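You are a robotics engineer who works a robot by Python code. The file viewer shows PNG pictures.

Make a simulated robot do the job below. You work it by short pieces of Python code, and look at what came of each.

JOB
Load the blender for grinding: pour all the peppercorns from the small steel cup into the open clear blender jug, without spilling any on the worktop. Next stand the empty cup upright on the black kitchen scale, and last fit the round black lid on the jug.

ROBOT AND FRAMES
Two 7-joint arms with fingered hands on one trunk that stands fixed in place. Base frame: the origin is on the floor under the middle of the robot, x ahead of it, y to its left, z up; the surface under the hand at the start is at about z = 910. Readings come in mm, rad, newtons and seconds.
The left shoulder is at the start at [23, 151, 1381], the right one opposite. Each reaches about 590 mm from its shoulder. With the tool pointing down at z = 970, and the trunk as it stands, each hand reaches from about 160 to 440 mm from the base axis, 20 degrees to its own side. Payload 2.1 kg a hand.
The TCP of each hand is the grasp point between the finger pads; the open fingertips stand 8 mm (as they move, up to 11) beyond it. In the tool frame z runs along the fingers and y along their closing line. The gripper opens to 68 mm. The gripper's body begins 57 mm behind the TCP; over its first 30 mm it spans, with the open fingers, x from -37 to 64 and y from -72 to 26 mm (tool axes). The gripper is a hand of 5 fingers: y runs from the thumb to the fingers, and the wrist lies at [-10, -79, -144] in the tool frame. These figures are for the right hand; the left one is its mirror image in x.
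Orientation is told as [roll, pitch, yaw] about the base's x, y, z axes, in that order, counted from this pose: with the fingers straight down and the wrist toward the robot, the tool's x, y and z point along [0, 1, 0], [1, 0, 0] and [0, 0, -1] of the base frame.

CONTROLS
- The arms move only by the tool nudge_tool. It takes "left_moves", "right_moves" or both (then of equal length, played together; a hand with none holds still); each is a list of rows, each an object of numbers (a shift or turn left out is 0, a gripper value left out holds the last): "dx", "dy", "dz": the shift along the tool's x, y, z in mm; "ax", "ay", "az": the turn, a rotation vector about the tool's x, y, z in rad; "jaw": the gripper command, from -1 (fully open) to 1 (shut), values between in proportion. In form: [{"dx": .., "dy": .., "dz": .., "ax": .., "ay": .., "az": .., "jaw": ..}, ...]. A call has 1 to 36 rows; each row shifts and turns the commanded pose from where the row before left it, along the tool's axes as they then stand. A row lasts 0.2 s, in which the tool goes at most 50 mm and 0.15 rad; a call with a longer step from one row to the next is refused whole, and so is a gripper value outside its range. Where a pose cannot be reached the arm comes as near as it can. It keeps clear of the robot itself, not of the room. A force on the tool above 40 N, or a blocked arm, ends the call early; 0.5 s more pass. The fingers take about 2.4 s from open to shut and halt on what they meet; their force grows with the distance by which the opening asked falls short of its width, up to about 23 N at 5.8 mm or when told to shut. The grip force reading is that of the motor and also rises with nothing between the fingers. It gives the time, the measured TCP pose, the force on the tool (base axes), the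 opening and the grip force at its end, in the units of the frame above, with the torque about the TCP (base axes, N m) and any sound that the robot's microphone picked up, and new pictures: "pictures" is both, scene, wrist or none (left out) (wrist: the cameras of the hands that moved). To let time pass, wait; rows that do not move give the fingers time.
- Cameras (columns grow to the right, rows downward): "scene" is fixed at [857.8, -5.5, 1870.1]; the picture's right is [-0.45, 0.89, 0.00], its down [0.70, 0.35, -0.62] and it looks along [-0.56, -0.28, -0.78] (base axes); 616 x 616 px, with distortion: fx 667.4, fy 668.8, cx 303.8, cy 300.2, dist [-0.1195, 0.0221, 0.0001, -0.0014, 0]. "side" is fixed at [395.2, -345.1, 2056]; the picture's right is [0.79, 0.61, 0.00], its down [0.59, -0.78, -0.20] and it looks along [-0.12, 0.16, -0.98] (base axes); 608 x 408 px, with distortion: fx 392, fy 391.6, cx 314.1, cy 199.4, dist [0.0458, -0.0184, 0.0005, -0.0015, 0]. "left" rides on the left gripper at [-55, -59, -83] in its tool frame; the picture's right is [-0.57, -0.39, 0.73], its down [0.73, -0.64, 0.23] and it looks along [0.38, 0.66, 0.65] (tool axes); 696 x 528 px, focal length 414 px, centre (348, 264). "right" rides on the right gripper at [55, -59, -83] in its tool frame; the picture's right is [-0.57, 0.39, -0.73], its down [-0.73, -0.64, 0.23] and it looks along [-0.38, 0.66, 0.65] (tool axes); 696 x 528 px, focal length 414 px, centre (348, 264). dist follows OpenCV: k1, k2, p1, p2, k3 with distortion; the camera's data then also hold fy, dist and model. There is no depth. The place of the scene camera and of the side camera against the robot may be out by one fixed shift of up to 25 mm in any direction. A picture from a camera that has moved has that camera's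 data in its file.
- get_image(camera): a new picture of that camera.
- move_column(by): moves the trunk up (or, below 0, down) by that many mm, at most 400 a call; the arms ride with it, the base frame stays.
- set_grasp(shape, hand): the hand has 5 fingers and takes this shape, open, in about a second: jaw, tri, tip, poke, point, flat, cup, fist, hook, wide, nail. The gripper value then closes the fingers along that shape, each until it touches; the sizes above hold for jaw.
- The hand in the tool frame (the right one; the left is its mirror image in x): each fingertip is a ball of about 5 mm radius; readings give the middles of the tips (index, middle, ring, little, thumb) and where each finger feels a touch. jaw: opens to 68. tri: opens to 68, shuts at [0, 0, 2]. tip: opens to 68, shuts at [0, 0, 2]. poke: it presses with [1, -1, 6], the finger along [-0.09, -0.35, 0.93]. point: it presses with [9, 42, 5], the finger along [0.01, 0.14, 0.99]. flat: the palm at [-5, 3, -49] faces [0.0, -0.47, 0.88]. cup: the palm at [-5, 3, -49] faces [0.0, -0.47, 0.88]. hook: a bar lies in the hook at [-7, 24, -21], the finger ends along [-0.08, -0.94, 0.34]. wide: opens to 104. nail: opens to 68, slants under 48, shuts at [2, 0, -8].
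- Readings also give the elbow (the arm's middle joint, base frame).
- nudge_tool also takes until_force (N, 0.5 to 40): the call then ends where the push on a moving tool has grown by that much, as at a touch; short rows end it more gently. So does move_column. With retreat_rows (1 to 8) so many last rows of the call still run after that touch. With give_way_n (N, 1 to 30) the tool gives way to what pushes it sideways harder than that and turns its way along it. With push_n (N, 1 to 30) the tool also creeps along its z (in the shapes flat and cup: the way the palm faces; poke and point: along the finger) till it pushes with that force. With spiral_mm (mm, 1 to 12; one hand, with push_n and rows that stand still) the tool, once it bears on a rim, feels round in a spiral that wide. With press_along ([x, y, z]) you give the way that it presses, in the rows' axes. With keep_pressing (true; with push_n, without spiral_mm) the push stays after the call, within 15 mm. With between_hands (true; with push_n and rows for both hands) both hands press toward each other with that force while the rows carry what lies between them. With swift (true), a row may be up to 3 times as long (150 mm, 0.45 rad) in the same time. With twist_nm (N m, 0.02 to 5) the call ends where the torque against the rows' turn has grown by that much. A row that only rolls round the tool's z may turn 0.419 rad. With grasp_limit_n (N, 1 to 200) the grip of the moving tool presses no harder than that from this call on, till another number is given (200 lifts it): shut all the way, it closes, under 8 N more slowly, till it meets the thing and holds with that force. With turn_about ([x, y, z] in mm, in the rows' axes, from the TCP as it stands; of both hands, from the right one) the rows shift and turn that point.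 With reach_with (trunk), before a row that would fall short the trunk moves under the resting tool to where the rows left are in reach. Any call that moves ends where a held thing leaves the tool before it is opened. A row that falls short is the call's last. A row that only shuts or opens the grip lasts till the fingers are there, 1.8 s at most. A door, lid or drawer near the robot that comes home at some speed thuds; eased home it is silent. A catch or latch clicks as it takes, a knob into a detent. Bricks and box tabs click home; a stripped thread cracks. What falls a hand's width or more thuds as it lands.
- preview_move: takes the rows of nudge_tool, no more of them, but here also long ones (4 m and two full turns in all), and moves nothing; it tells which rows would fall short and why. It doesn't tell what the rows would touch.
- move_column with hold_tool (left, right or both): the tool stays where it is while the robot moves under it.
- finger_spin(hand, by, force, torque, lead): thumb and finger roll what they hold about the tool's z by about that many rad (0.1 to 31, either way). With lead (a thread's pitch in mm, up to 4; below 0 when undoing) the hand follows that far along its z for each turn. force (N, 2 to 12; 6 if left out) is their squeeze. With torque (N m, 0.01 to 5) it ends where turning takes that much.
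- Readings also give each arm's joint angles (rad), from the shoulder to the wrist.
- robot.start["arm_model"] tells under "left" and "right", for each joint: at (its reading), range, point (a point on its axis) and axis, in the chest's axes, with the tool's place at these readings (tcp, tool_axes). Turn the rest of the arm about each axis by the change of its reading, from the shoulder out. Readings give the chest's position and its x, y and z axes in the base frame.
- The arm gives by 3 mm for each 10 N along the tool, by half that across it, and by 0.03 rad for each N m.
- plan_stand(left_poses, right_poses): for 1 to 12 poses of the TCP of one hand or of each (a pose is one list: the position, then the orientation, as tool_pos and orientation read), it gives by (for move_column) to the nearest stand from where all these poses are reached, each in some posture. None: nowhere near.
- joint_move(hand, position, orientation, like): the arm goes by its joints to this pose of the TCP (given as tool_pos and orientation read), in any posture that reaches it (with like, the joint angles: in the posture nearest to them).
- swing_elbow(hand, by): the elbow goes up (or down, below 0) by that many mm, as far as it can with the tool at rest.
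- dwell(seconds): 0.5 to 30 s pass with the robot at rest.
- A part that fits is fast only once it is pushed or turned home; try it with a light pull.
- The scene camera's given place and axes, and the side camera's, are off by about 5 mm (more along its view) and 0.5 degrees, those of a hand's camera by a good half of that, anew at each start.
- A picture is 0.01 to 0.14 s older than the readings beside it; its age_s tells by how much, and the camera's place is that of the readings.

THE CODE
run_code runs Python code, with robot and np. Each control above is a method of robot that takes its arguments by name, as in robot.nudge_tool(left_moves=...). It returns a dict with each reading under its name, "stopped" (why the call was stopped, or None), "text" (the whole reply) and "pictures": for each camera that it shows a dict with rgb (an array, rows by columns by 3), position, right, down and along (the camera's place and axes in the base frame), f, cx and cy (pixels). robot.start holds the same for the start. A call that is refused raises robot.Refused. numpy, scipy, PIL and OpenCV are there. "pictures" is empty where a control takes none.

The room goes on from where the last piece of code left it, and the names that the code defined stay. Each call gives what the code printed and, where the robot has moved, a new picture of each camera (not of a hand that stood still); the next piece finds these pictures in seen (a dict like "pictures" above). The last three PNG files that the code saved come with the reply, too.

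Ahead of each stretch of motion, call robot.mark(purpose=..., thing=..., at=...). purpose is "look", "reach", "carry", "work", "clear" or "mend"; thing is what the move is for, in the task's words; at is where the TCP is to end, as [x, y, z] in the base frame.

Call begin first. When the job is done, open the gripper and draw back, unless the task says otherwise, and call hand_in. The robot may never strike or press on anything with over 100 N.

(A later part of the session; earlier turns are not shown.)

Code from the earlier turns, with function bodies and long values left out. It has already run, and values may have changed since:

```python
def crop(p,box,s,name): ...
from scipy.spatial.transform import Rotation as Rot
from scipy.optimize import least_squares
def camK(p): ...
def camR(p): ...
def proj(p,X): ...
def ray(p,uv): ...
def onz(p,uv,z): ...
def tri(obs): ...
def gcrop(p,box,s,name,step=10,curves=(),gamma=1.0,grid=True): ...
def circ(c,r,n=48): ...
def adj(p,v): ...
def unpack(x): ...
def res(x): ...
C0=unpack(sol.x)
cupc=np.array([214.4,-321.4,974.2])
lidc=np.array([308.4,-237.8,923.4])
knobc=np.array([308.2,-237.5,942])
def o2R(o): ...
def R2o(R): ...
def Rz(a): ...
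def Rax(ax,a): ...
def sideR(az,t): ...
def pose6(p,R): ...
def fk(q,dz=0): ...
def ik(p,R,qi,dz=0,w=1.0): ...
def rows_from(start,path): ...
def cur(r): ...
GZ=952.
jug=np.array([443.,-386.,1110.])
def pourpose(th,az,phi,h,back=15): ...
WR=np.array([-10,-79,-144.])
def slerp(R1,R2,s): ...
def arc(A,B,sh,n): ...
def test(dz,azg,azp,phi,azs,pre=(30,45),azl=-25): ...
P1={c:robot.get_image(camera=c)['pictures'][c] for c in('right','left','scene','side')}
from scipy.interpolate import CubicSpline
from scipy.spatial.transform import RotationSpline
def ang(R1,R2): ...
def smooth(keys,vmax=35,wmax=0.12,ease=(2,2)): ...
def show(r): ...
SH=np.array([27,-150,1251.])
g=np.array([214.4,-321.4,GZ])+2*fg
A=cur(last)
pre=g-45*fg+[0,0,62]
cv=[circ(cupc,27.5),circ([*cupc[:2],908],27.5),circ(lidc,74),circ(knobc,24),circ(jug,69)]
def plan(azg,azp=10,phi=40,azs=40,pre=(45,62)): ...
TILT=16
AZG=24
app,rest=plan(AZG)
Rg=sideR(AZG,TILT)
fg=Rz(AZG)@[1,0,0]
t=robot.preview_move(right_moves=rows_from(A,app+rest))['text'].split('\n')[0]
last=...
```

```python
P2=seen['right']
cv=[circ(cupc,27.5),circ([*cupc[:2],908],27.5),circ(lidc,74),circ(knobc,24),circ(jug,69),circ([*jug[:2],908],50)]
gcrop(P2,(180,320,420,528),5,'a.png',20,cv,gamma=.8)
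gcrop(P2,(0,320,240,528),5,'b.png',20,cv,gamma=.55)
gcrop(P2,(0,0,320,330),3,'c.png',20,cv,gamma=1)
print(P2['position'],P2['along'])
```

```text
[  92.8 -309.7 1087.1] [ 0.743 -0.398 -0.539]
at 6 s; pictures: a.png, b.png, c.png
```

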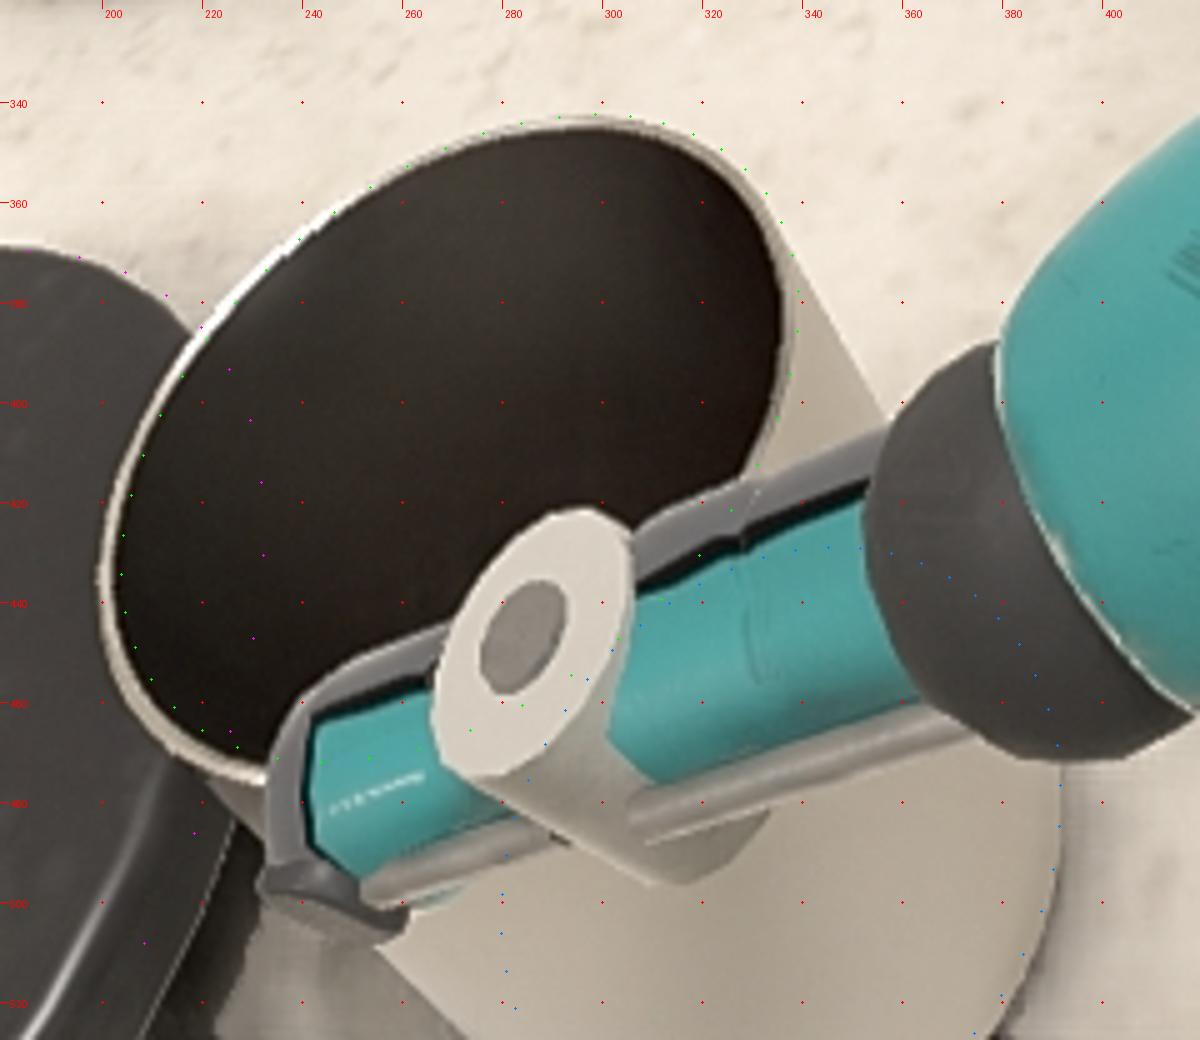

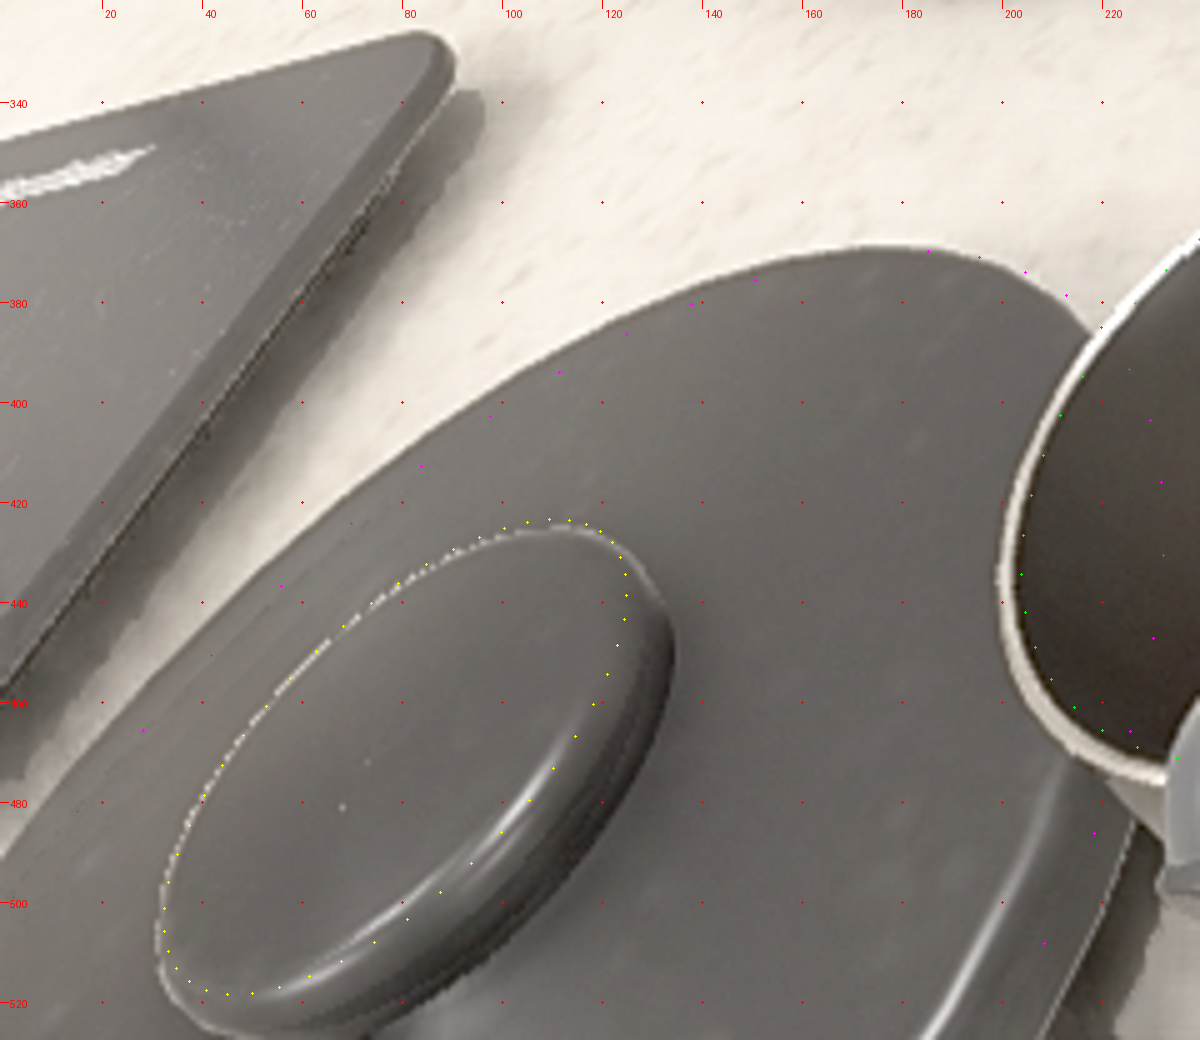

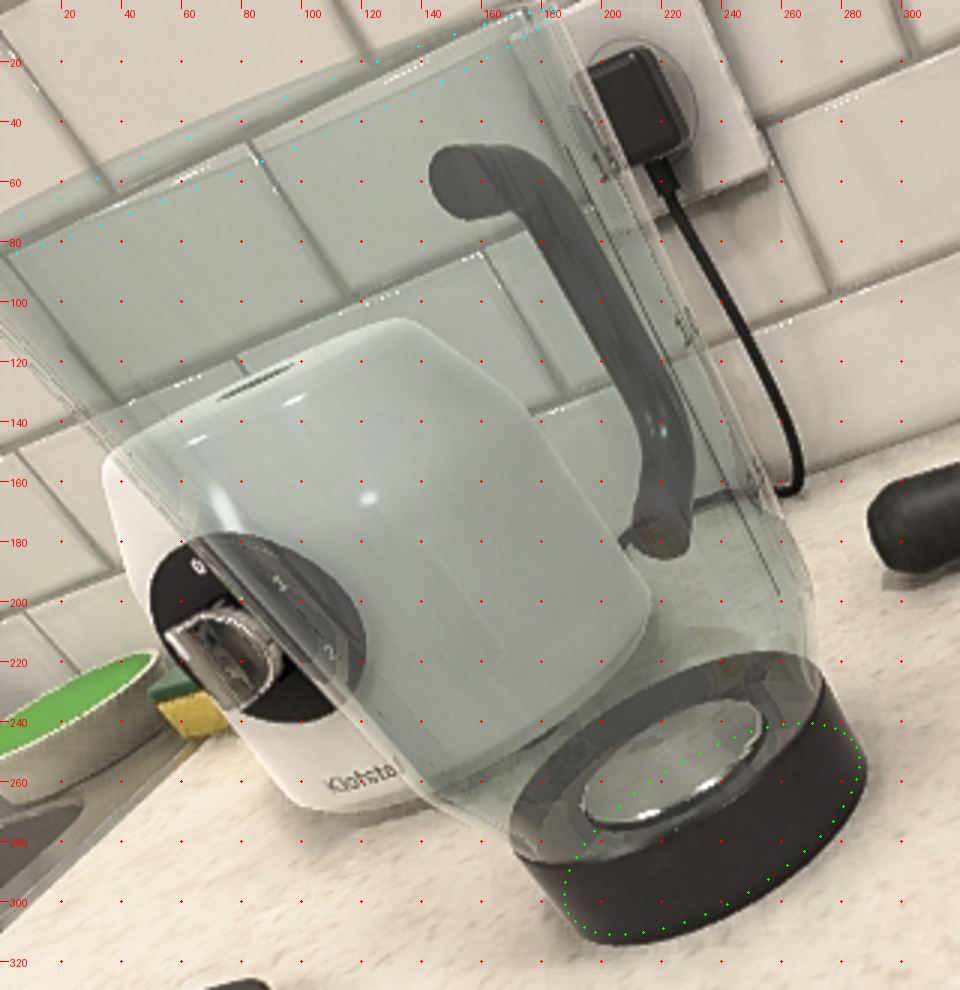

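```python
def cdist(p,c,r,uv):
    # signed pixel distance of points to the projected circle
    Q=proj(p,circ(c,r,720)); out=[]
    for x in np.atleast_2d(uv):
        i=np.argmin(((Q-x)**2).sum(1)); t=Q[(i+1)%720]-Q[i-1]; t/=np.linalg.norm(t)
        out.append((x-Q[i])@[t[1],-t[0]])
    return np.array(out)
def cp(box,s,pts): return np.array(pts,float)/s-.5+np.array(box[:2])
o2=cp((180,320),5,[(96,585),(110,480),(150,390),(210,310),(290,230),(400,162),(500,126),(600,116),(680,128),(745,175),(785,250),(792,340),(775,420),(120,700),(180,762),(240,785)])
o1=cp((0,190),3,[(70,690),(130,698),(165,725),(179,770),(170,820),(140,868),(90,912),(30,936)])
def f(x): return np.r_[cdist(P2,x[:3],x[3],o2),cdist(P1['right'],x[:3],x[3],o1)*.6,(proj(C0['scene'],x[:3])[0]-(316.1,285.7))*2,(proj(C0['side'],x[:3])[0]-(267.8,228))*2]
s=least_squares(f,[214,-321,975,27.5],diff_step=1e-4); print(s.x,s.fun.round(1))
cup=s.x.copy()
A=cur(last); g=np.array([cup[0],cup[1],GZ])+3*fg
ap2=smooth([A,(g-24*fg+[0,0,20],Rg),(g,Rg)],20,0.1,(1,2))
rest=[(g+[5,-3,40],Rg),(g+[70,-45,130],Rg),(np.array([335,-395,1185]),sideR(10,TILT))]+[pourpose(th,10,40,h) for th,h in((30,80),(60,50),(90,25),(130,20),(60,50))]+[(np.array([440,-300,1190]),sideR(15,TILT)),(np.array([480,-170,1100]),sideR(40,TILT)),(np.array([488,-133,967]),sideR(40,TILT))]
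print([p.round() for p,R in ap2]); print(robot.preview_move(right_moves=rows_from(A,ap2+rest))['text'])
```

```text
[ 215.439 -320.152  973.778   28.674] [ 1.  -0.1 -0.4 -0.1 -0.4  0.1  0.4  0.6 -0.3  0.1  0.3  0.3  0.2  0.1 -0.5 -0.5  1.  -0.3 -1.  -0.7 -0.5 -0.2 -0.2  0.3  0.7  0.8  1.2 -0.4]
[array([ 180., -335., 1005.]), array([ 186., -333.,  989.]), array([ 194., -329.,  974.]), array([ 206., -325.,  962.]), array([ 214., -321.,  955.]), array([ 218., -319.,  952.])]
every row is in reach
right fingertips at the last pose, as now bent (base frame): [[511.0, -159.0, 972.0], [510.0, -161.0, 961.0], [506.0, -165.0, 951.0], [493.0, -173.0, 945.0], [460.0, -102.0, 968.0]]
at 6 s; pictures: scene, side
```

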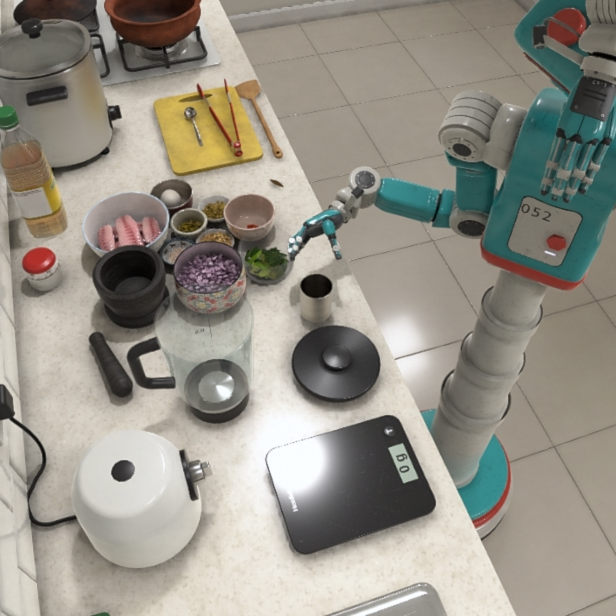

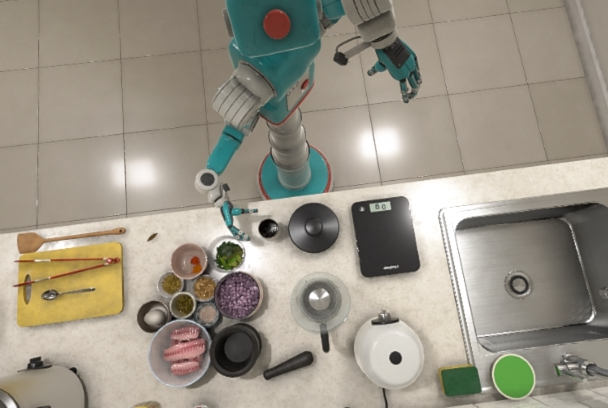

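```python
CR=28.5; CH=66.5; GZ=951.
g=np.array([cup[0],cup[1],GZ])+1.5*fg
ap2=smooth([A,(g-24*fg+[0,0,20],Rg),(g,Rg)],20,0.1,(1,2))
robot.mark(purpose="reach",thing="small steel cup",at=g.round().tolist())
last=robot.nudge_tool(right_moves=rows_from(A,ap2),pictures='wrist'); show(last); print(g)
P3=last['pictures']['right']
cv=[circ(cup[:3],cup[3]),circ([*cup[:2],908],cup[3]),circ([*cup[:2],GZ],cup[3])]
gcrop(P3,(100,160,500,528),3,'a.png',20,cv,gamma=.8,grid=False)
```

```text
{'stopped': None, 'time_s': 8.8, 'right_tool_pos': [213.7, -319.0, 952.1], 'right_orientation': [1.293, 0.005, -1.151], 'right_ft_force': [-0.3, 0.1, -0.1], 'right_wrist_torque': [-0.01, 0.03, 0.02], 'right_opening': 67.8, 'right_grip_force': 0.1, 'right_shape': 'jaw', 'right_fingertips': [[4.3, 38.5, 1.9], [-6.9, 39.1, 2.8], [-18.3, 38.5, -0.1], [-28.4, 36.5, -12.8], [-0.1, -39.4, 0.8]], 'right_joint angles': [-0.654, 0.117, 0.604, 1.749, 2.318, -0.363, -0.534], 'right_elbow': [-90.5, -192.1, 1072.1]}
["right joints allow a turn about the tool's z of: [0.873, -1.745]", 'chest position: [10.3, -1.6, 1251.0]']
[ 216.809 -319.542  951.   ]
at 9 s; pictures: scene, right, side, a.png
```

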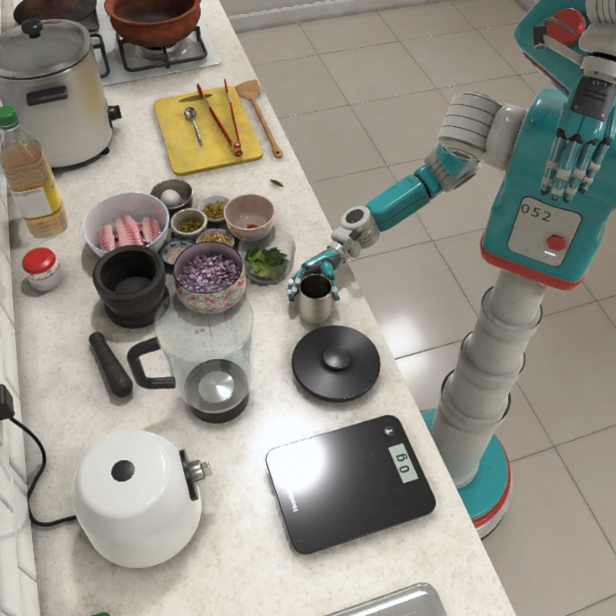

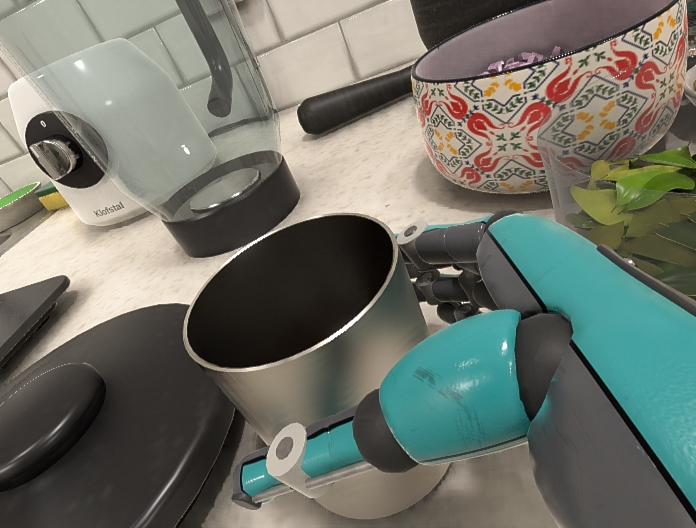

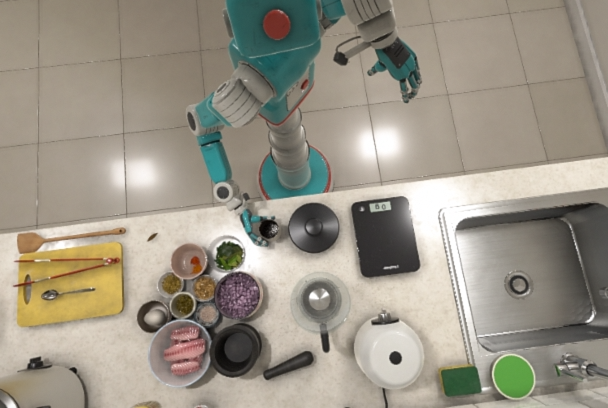

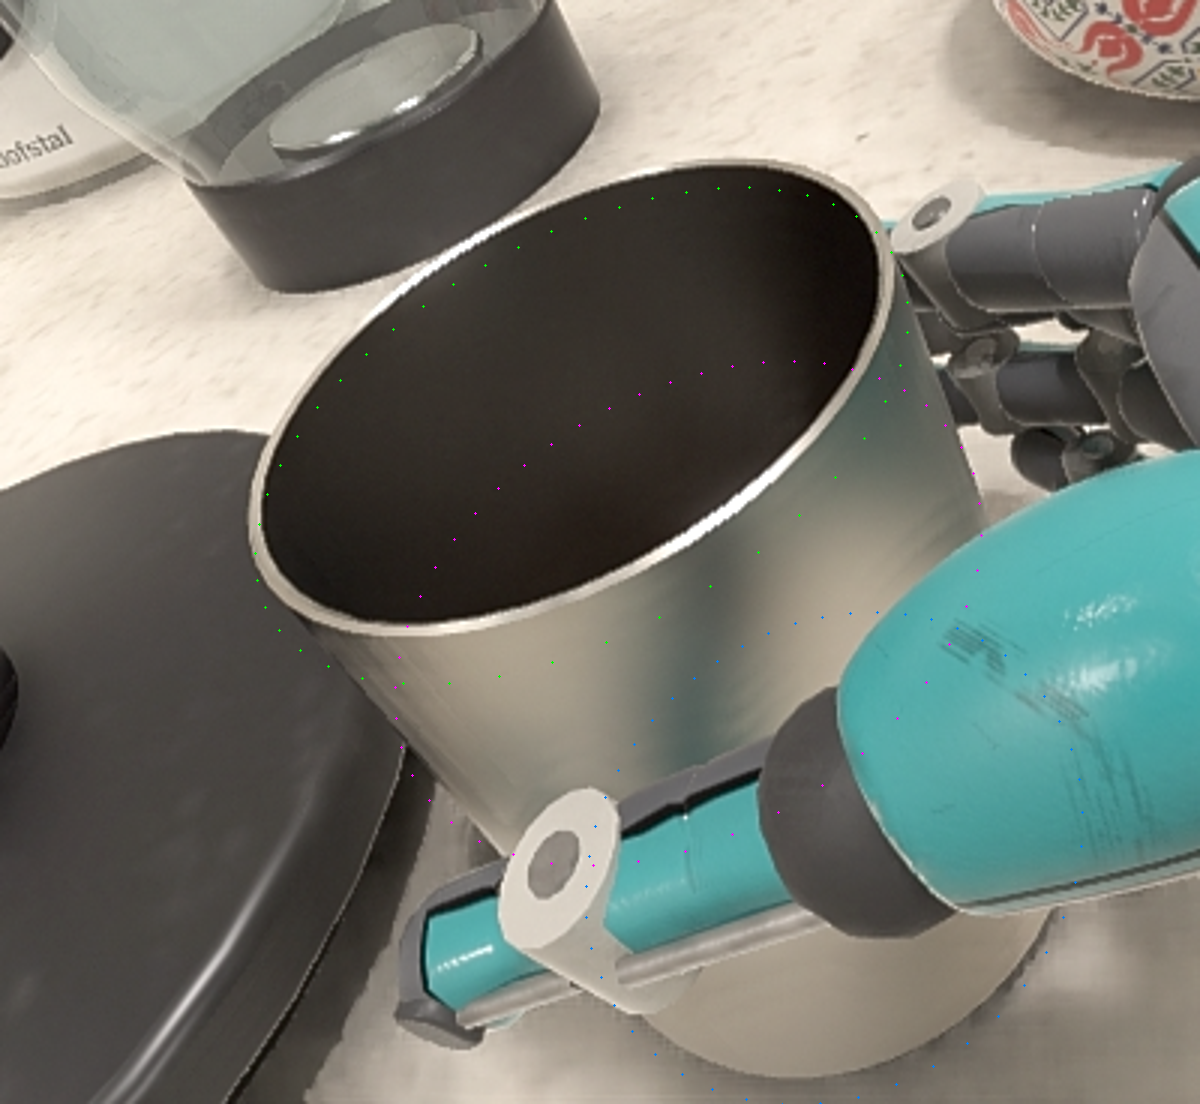

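```python
o3=cp((100,160),3,[(249,520),(268,440),(330,355),(420,268),(520,211),(630,172),(740,158),(830,180),(880,228),(895,285),(872,360),(820,440),(740,515),(640,578),(530,622),(420,636),(320,622),(268,578)])
b3=cp((100,160),3,[(650,1018),(700,1053),(760,1074),(820,1077),(900,1056),(970,1012),(1020,958),(1048,912)])
def f(x): return np.r_[cdist(P3,x[:3],x[3],o3),cdist(P3,[x[0],x[1],x[4]],x[3]-.5,b3),cdist(P2,x[:3]+x[5:8],x[3],o2),x[5:8]/1.5,(x[3]-27.8)/.5]
s=least_squares(f,[214,-321,975,27.5,908,0.1,0.1,0.1],diff_step=1e-4); print(s.x,s.fun.round(1))
p,R=cur(last); c=np.array([s.x[0],s.x[1],p[2]])-p; print('fwd,right',c@fg,c@R[:,1])
print('cam in tool',R.T@(P3['position']-p))
tips=np.array(last['right_fingertips'])@R.T+p; print(proj(P3,tips))
gcrop(C0['side']|{'rgb':seen['side']['rgb']},(225,190,305,260),12,'a.png',20,[tips,circ(s.x[:3],s.x[3])],grid=False)
gcrop(C0['scene']|{'rgb':seen['scene']['rgb']},(275,240,365,330),10,'b.png',20,[tips,circ(s.x[:3],s.x[3])],grid=False)
```

```text
[ 214.822 -320.765  977.348   27.878  910.587   -2.505    0.937   -0.682] [ 0.1 -0.7 -0.  -2.1 -1.5 -0.9 -0.4  1.1  1.7  0.2  0.3 -0.8 -1.2 -1.3 -1.1  0.7  0.5  1.3  0.4  0.8  0.2 -0.3 -0.4 -0.1  0.2  0.1  1.  -0.1 -0.5 -0.2 -0.5
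 -0.   0.2  0.4 -0.6 -0.2  0.   0.  -0.1  0.  -0.5 -0.5 -1.7  0.6 -0.5  0.2]
fwd,right 0.307678827603301 2.0689415982471533
cam in tool [ 56.545 -57.135 -83.278]
[[361.594 253.762]
 [378.208 277.323]
 [401.536 300.118]
 [445.814 318.666]
 [242.539 498.364]]
at 9 s; pictures: a.png, b.png
```

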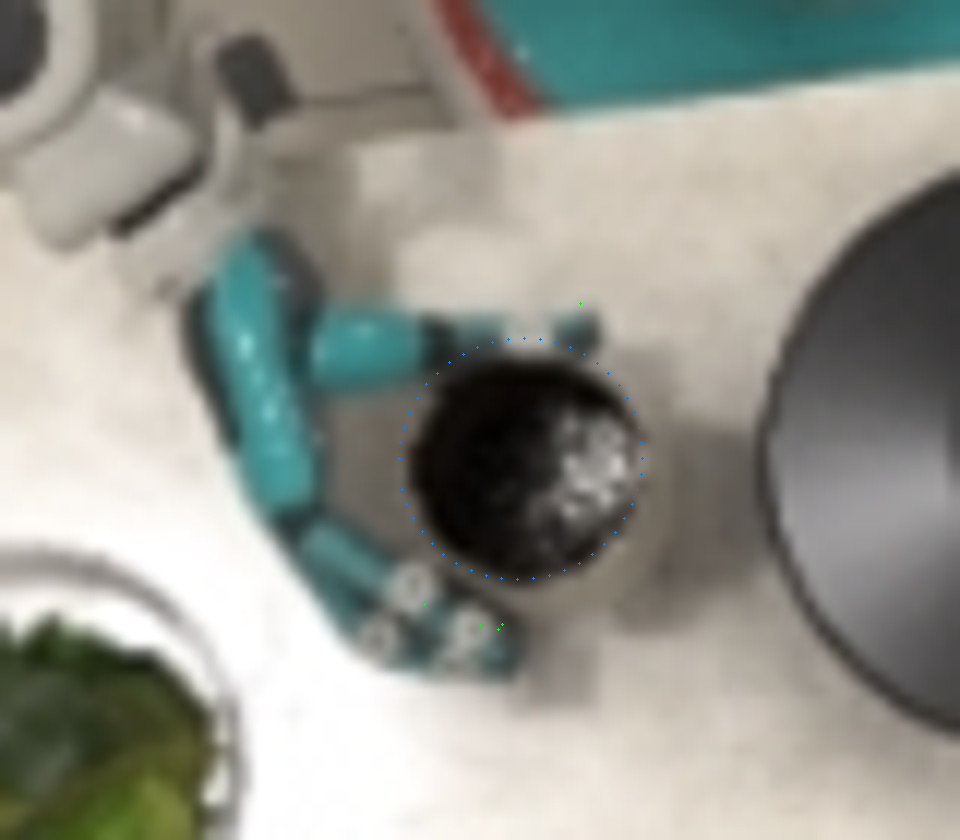

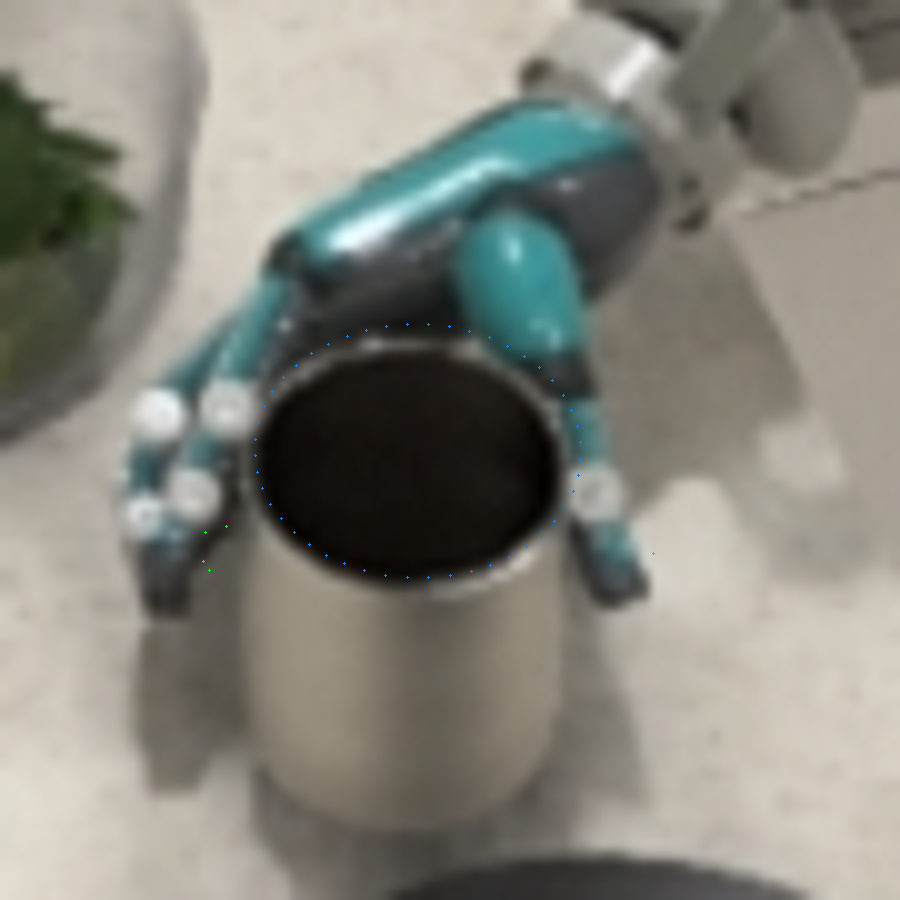

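```python
A=cur(last)
robot.mark(purpose="reach",thing="small steel cup",at=(A[0]+2*fg).round().tolist())
rows=rows_from(A,[(A[0]+2*fg,A[1])])+[{'jaw':1}]
last=robot.nudge_tool(right_moves=rows,grasp_limit_n=14,pictures='wrist'); show(last); P4=last['pictures']['right']; grasp_r=last
```

```text
{'stopped': None, 'time_s': 10.4, 'right_tool_pos': [215.7, -319.1, 951.4], 'right_orientation': [1.292, 0.005, -1.151], 'right_ft_force': [-0.8, -0.3, 0.3], 'right_wrist_torque': [-0.06, -0.01, -0.01], 'right_opening': 49.9, 'right_grip_force': 14.1, 'right_shape': 'jaw', 'right_fingertips': [[3.5, 29.0, 2.4], [-6.6, 30.7, 2.4], [-17.2, 30.8, 0.6], [-28.2, 26.6, -8.0], [0.7, -29.9, 2.0]], 'right_touch': [[3.4, 26.2, 2.3], [-7.4, 27.6, 1.6], [-18.1, 28.4, 0.7], [-28.3, 24.4, -6.6], [1.0, -28.5, 2.2]], 'right_joint angles': [-0.649, 0.119, 0.6, 1.747, 2.314, -0.358, -0.534], 'right_elbow': [-92.7, -189.1, 1070.2]}
["right joints allow a turn about the tool's z of: [0.873, -1.745]", 'chest position: [10.3, -1.7, 1251.0]']
at 10 s; pictures: scene, right, side
```

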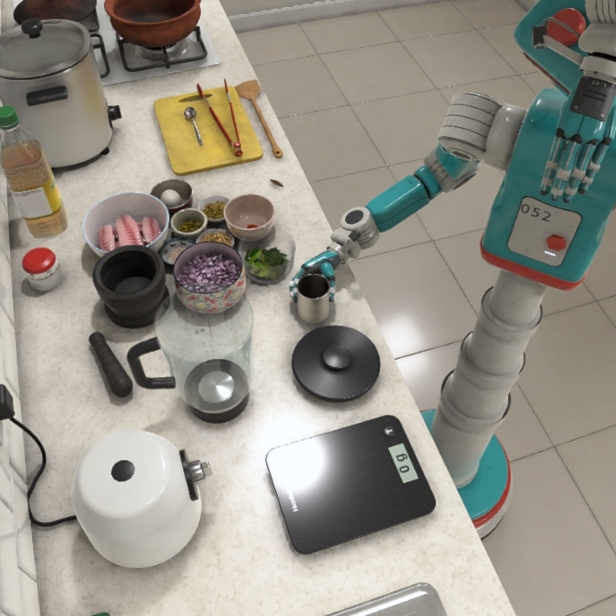

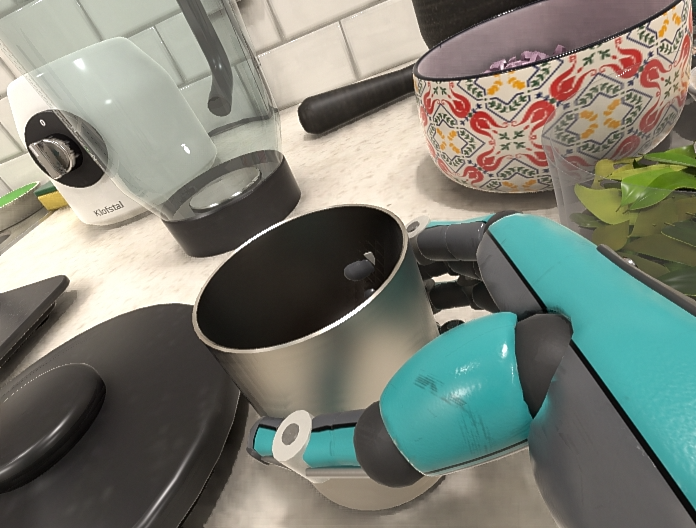

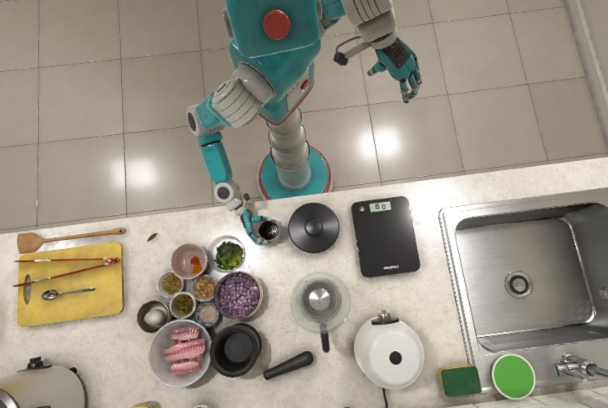

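```python
gcrop(P4,(160,180,480,528),3,'a.png',20,gamma=.8,grid=False)
gcrop(C0['scene']|{'rgb':seen['scene']['rgb']},(275,240,365,330),10,'b.png',20,grid=False)
```

```text
at 10 s; pictures: a.png, b.png
```

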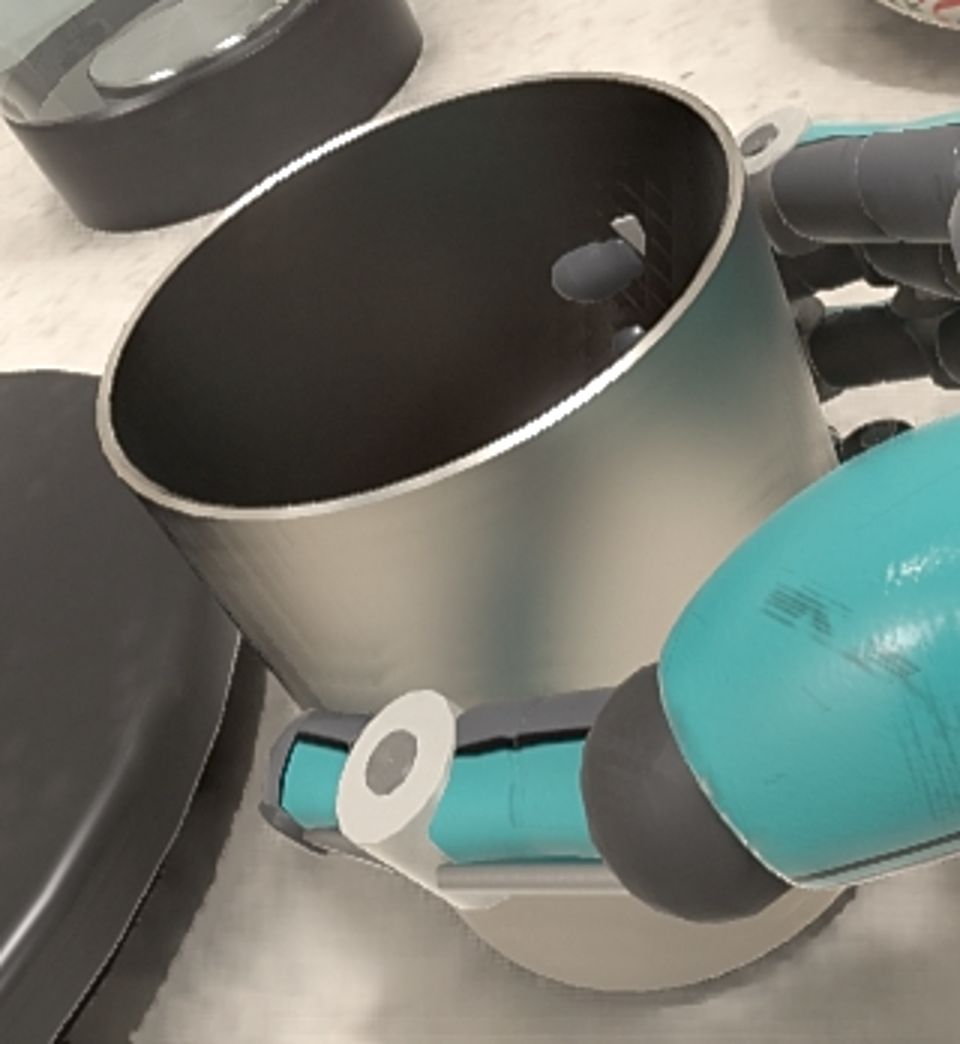

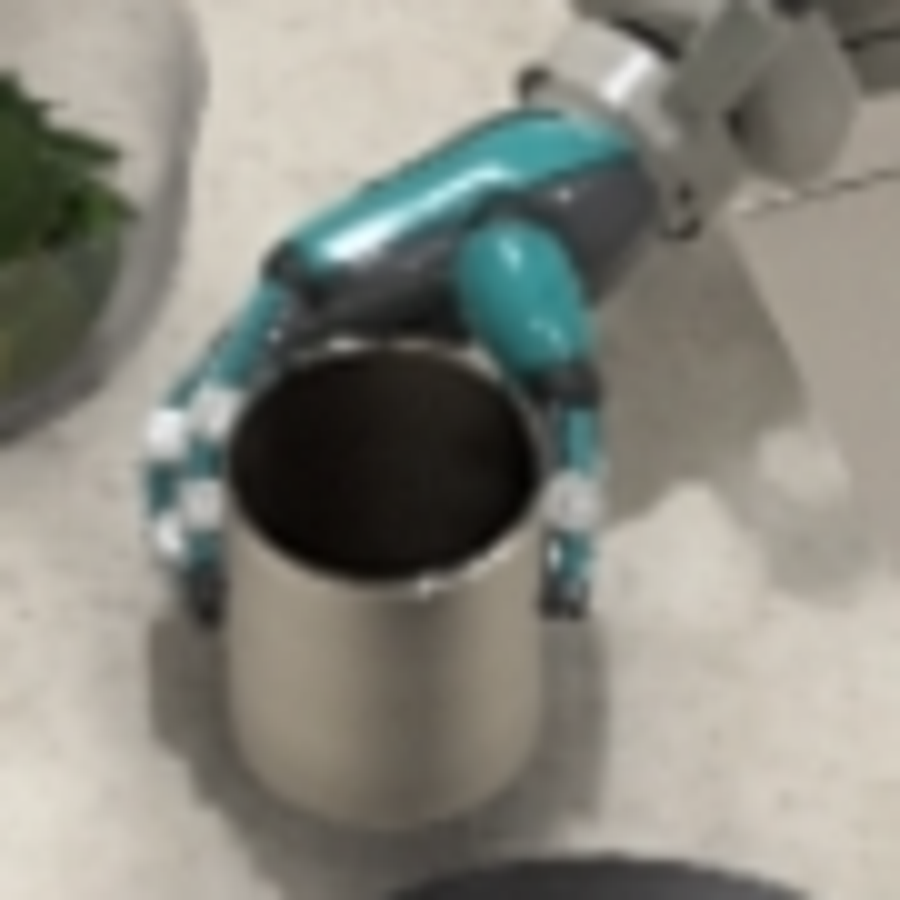

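```python
def circ3(c,n,r,k=48):
    n=np.array(n,float);n/=np.linalg.norm(n);a=np.cross(n,[0.3,1,0.1]);a/=np.linalg.norm(a);b=np.cross(n,a)
    t=np.linspace(0,2*np.pi,k,endpoint=False); return np.array(c)+r*(np.outer(np.cos(t),a)+np.outer(np.sin(t),b))
def cdist3(p,c,n,r,uv):
    Q=proj(p,circ3(c,n,r,720)); out=[]
    for x in np.atleast_2d(uv):
        i=np.argmin(((Q-x)**2).sum(1)); t=Q[(i+1)%720]-Q[i-1]; t/=np.linalg.norm(t); out.append((x-Q[i])@[t[1],-t[0]])
    return np.array(out)
o4=cp((160,180),3,[(97,410),(115,340),(175,255),(260,182),(360,126),(470,86),(580,71),(670,86),(725,130),(746,190),(722,265),(670,335),(590,400),(490,459),(380,500),(270,519),(170,508),(118,470)])
b4=cp((160,180),3,[(465,922),(510,961),(570,985),(640,992),(720,979),(790,945),(845,895)])
def fitcup(P,o,b,c0):
    def f(x):
        n=np.array([x[3]-1,x[4]-1,1]);n/=np.linalg.norm(n)
        return np.r_[cdist3(P,x[:3],n,27.9,o),cdist3(P,x[:3]-n*66.8,n,27.4,b)]
    s=least_squares(f,[*c0,1,1],diff_step=1e-4); return s.x[:3],s.x[3:]-1,np.abs(s.fun).max()
print(fitcup(P3,o3,b3,cup[:3])); print(fitcup(P4,o4,b4,cup[:3]))
jug=np.array([443.5,-385.5,1113.])
CR=28.; ZT=909.; CH=67.; GZ=951.
# rough hand + cup model (tool frame) for clearance to the jug
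def box(lo,hi,n=6): return np.array(np.meshgrid(*[np.linspace(a,b,n) for a,b in zip(lo,hi)])).reshape(3,-1).T
upT=Rg.T@[0,0,1]
handpts=np.r_[box([-38,15,-45],[16,42,8]),box([-10,-40,-60],[12,-22,8]),box([-38,-35,-87],[20,26,-45]),box([35,-76,-100],[70,-45,-60]),
   circ3([-10,-45,-100],[0,.6,.8],35,16),circ3(WR,[0,.6,.8],40,16)]
cuppts=np.vstack([circ3(upT*h,upT,28,24) for h in(25,10,-5,-20,-42)])
def jugclear(p,R,pts):
    X=pts@R.T+p; rr=np.linalg.norm(X[:,:2]-jug[:2],axis=1); dz=np.maximum(X[:,2]-jug[2],0); return np.hypot(np.maximum(np.abs(rr-68)-2,0),dz).min()
A=cur(last); AZP=15; PHI=35
pre_pour=pourpose(25,AZP,PHI,82)
lift=smooth([A,(A[0]+[3,-3,35],Rg),(A[0]+[50,-42,130],sideR(22,TILT)),(np.array([335,-405,1175]),sideR(18,TILT)),pre_pour],28,0.1,(2,2))
for p,R in lift: print(p.round(),round(jugclear(p,R,handpts)),round(jugclear(p,R,cuppts)),np.linalg.norm(p+R@WR-SH).round(),np.degrees(np.arccos((R@upT)[2])).round())
def hh(th): return float(np.interp(th,[25,45,60,75,90,105,135],[82,64,50,35,24,20,22]))
pp=[pourpose(th,AZP,PHI,hh(th)) for th in(45,60,75,90,105,120,135)]
for (p,R) in pp: print(p.round(),round(jugclear(p,R,handpts)),round(jugclear(p,R,cuppts)),np.linalg.norm(p+R@WR-SH).round())
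rest=[pp[1],(np.array([440,-300,1190]),sideR(22,TILT)),(np.array([480,-170,1100]),sideR(40,TILT)),(np.array([488,-133,967]),sideR(40,TILT))]
print(robot.preview_move(right_moves=rows_from(A,lift+pp+rest))['text'])
```

```text
(array([ 214.794, -320.751,  977.369]), array([-0.003,  0.001]), np.float64(1.8426316586839508))
(array([ 215.47 , -323.66 ,  977.204]), array([ 0.004, -0.022]), np.float64(2.6407984829831594))
[ 216. -320.  960.] 132 139 304.0 0.0
[ 217. -321.  978.] 130 137 290.0 0.0
[ 223. -326. 1003.] 124 131 273.0 0.0
[ 232. -334. 1027.] 114 119 260.0 0.0
[ 244. -344. 1048.] 102 105 253.0 1.0
[ 258. -355. 1069.] 89 91 250.0 0.0
[ 271. -365. 1089.] 77 76 249.0 0.0
[ 284. -375. 1110.] 67 62 250.0 1.0
[ 297. -384. 1131.] 62 47 254.0 2.0
[ 312. -393. 1151.] 56 33 260.0 2.0
[ 329. -402. 1170.] 50 23 269.0 1.0
[ 349. -410. 1183.] 46 27 281.0 3.0
[ 366. -415. 1187.] 45 29 292.0 9.0
[ 381. -419. 1188.] 43 28 303.0 14.0
[ 395. -422. 1187.] 42 27 313.0 20.0
[ 405. -424. 1185.] 42 27 321.0 23.0
[ 411. -425. 1184.] 41 27 325.0 25.0
[ 410. -426. 1179.] 41 17 325.0
[ 411. -424. 1175.] 34 17 326.0
[ 414. -421. 1169.] 27 20 329.0
[ 418. -416. 1165.] 26 25 334.0
[ 423. -410. 1167.] 30 33 341.0
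[ 429. -403. 1171.] 21 44 350.0
[ 435. -395. 1172.] 9 52 359.0
every row is in reach
right fingertips at the last pose, as now bent (base frame): [[509.0, -152.0, 971.0], [507.0, -155.0, 961.0], [504.0, -159.0, 951.0], [493.0, -163.0, 943.0], [470.0, -108.0, 968.0]]
at 10 s; pictures: scene, side
```

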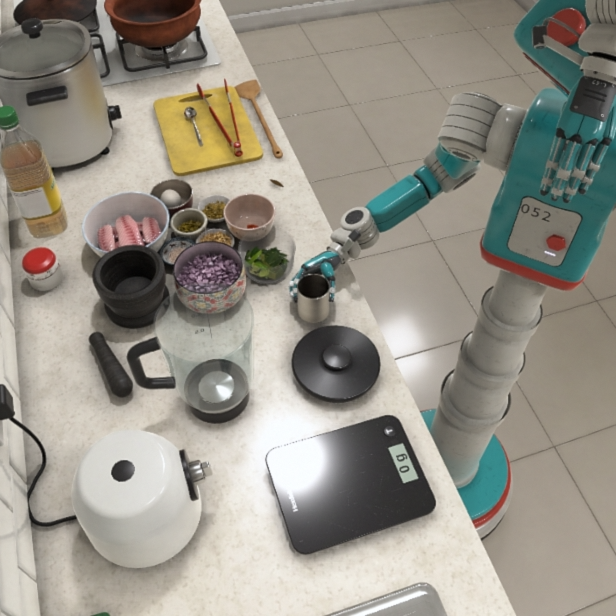

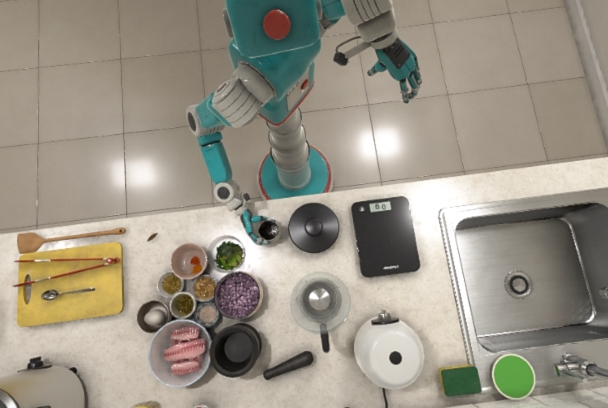

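```python
robot.mark(purpose="carry",thing="small steel cup",at=pre_pour[0].round().tolist())
last=robot.nudge_tool(right_moves=rows_from(A,lift),pictures='both'); show(last); print(pre_pour[0],R2o(pre_pour[1])); P5=last['pictures']['right']
p,R=cur(last)
cv=[circ(jug,69),cuppts[:24]@R.T+p]
gcrop(P5,(0,0,696,528),2,'a.png',20,cv,gamma=1,grid=False)
```

```text
{'stopped': None, 'time_s': 15.4, 'right_tool_pos': [410.0, -422.1, 1185.1], 'right_orientation': [0.931, -0.246, -1.262], 'right_ft_force': [-0.4, 0.6, -0.2], 'right_wrist_torque': [0.05, -0.02, 0.01], 'right_opening': 48.2, 'right_grip_force': 13.6, 'right_shape': 'jaw', 'right_fingertips': [[3.5, 29.0, 2.4], [-7.0, 29.8, 2.2], [-17.2, 30.8, 0.6], [-28.2, 26.6, -8.0], [0.7, -29.9, 2.0]], 'right_touch': [[4.0, 27.0, 2.2], [-6.4, 27.4, 2.5], [-18.0, 27.8, -0.1], [-28.1, 24.0, -8.0], [1.4, -27.5, 0.5]], 'right_joint angles': [0.367, 0.913, 0.291, 1.686, 0.414, -1.026, 1.353], 'right_elbow': [92.0, -326.4, 1139.6]}
["right joints allow a turn about the tool's z of: [1.92, -1.745]", 'chest position: [11.5, -2.7, 1251.7]']
[ 410.755 -424.524 1184.176] [ 0.927 -0.245 -1.264]
at 15 s; pictures: scene, right, side, a.png
```

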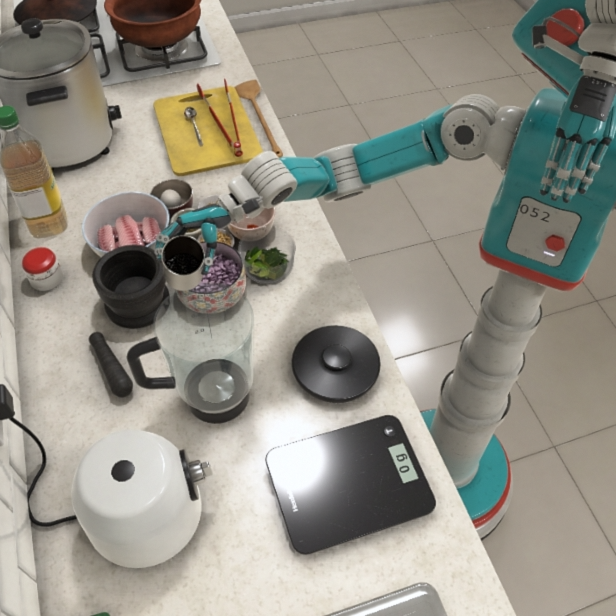

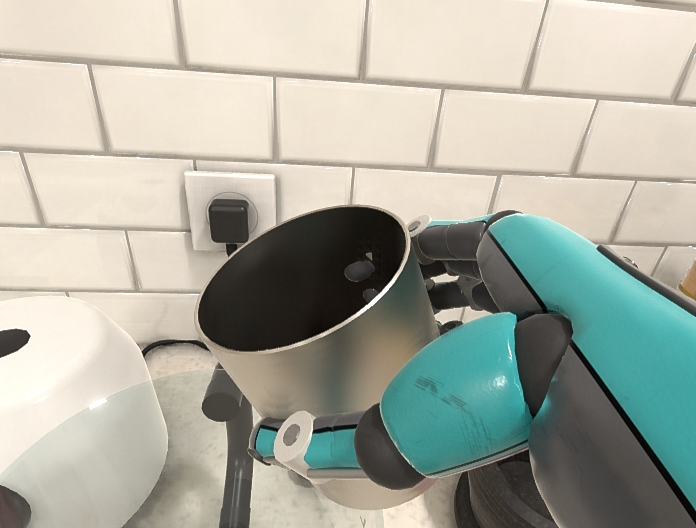

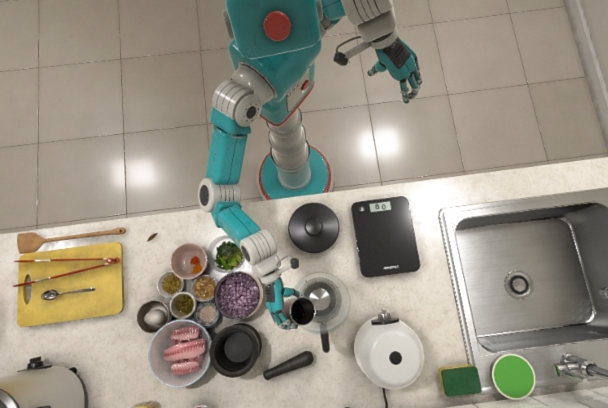

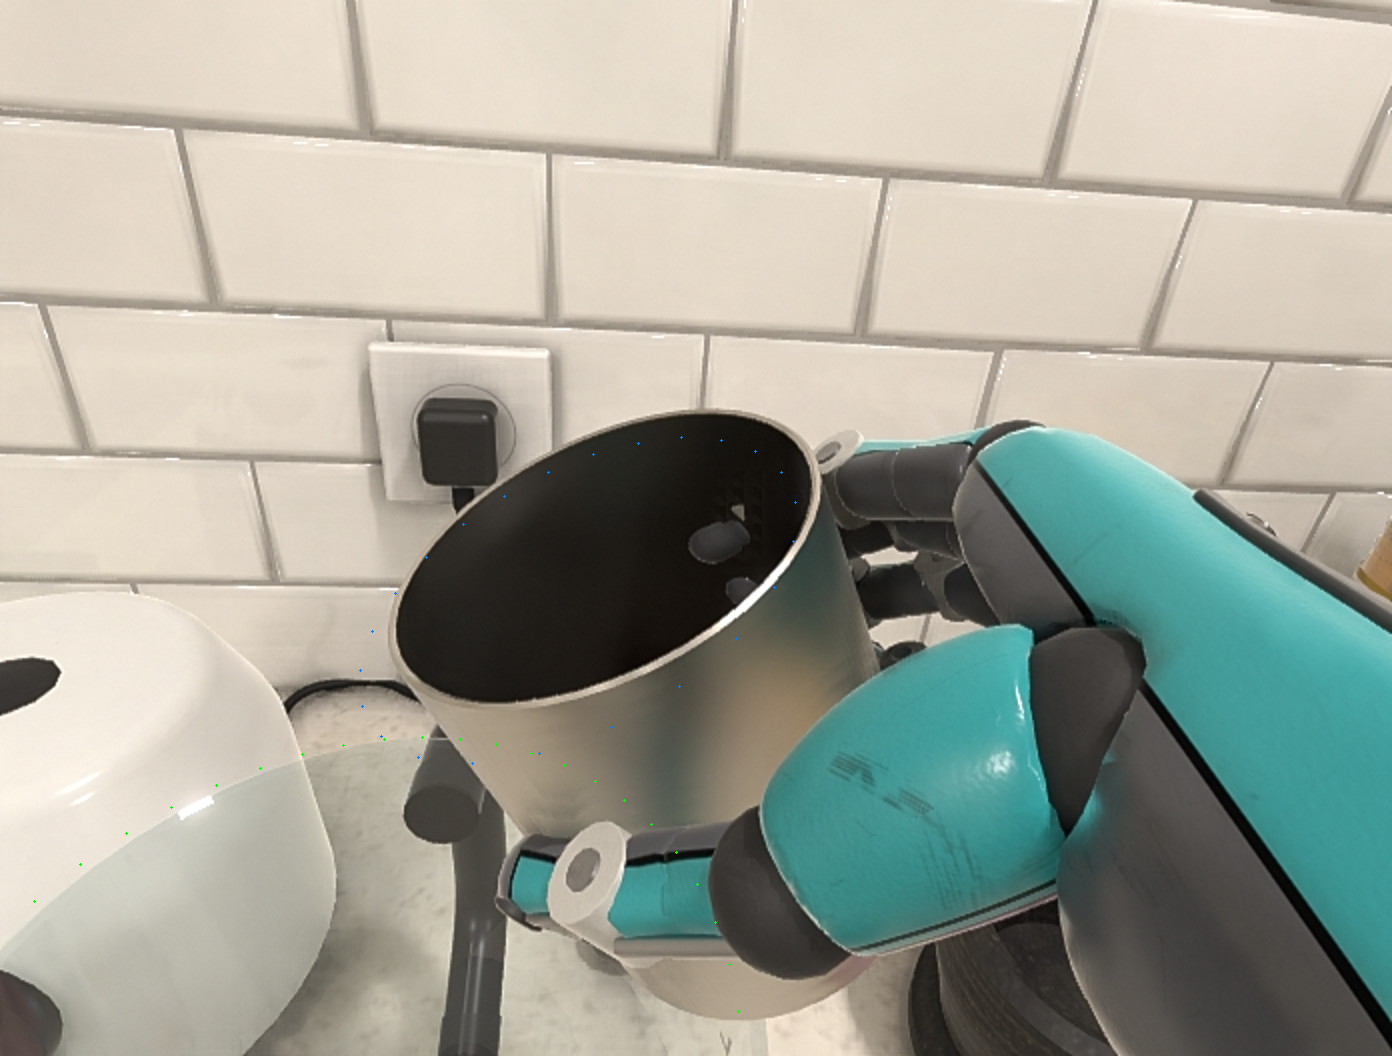

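```python
def hh(th): return float(np.interp(th,[25,45,60,75,90,105,128],[82,63,48,33,21,18,26]))
A=cur(last)
ths=[28,33,39,45,51,56,60]+list(np.arange(62.5,110.1,2.5))+[114,118,122,126,128]
pour=[pourpose(th,AZP,PHI,hh(th),back=15) for th in ths]
rows=rows_from(A,pour)+[{'dx':0}]*4
t=robot.preview_move(right_moves=rows)['text'].split('\n')[0]; print(len(rows),t,min(jugclear(p,R,handpts) for p,R in pour),min(jugclear(p,R,cuppts) for p,R in pour))
if t.startswith('every'):
    robot.mark(purpose="work",thing="pour the peppercorns from the steel cup into the blender jug",at=pour[-1][0].round().tolist())
    last=robot.nudge_tool(right_moves=rows,pictures='both'); show(last); P6=last['pictures']['right']
    gcrop(last['pictures']['scene'],(120,220,320,440),5,'a.png',20,grid=False)
    gcrop(P6,(0,0,696,528),2,'b.png',20,[circ(jug,69)],gamma=.7,grid=False)
```

```text
36 every row is in reach 17.462811963316863 14.64192645332588
{'stopped': None, 'time_s': 22.7, 'right_tool_pos': [433.4, -399.0, 1175.2], 'right_orientation': [-1.046, -0.466, -0.292], 'right_ft_force': [0.1, 1.0, -0.9], 'right_mean force': [-0.11, -0.26, -0.47], 'right_wrist_torque': [-0.03, 0.01, 0.04], 'right_opening': 49.8, 'right_grip_force': 14.1, 'right_shape': 'jaw', 'right_fingertips': [[3.5, 29.0, 2.4], [-7.0, 29.8, 2.2], [-17.8, 30.0, -0.1], [-28.2, 26.6, -8.0], [2.2, -29.9, 2.3]], 'right_touch': [[3.7, 27.6, 3.1], [-6.7, 27.2, 2.4], [-18.9, 26.8, 0.0], [-28.0, 23.7, -7.3], [2.2, -27.8, 2.6]], 'right_joint angles': [0.969, 0.834, -0.716, 1.443, -0.347, -1.449, 0.403], 'right_elbow': [168.6, -299.6, 1169.5]}
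["right joints allow a turn about the tool's z of: [1.047, -1.745]", 'chest position: [13.5, -1.5, 1251.6]']
at 23 s; pictures: scene, right, side, a.png, b.png
```

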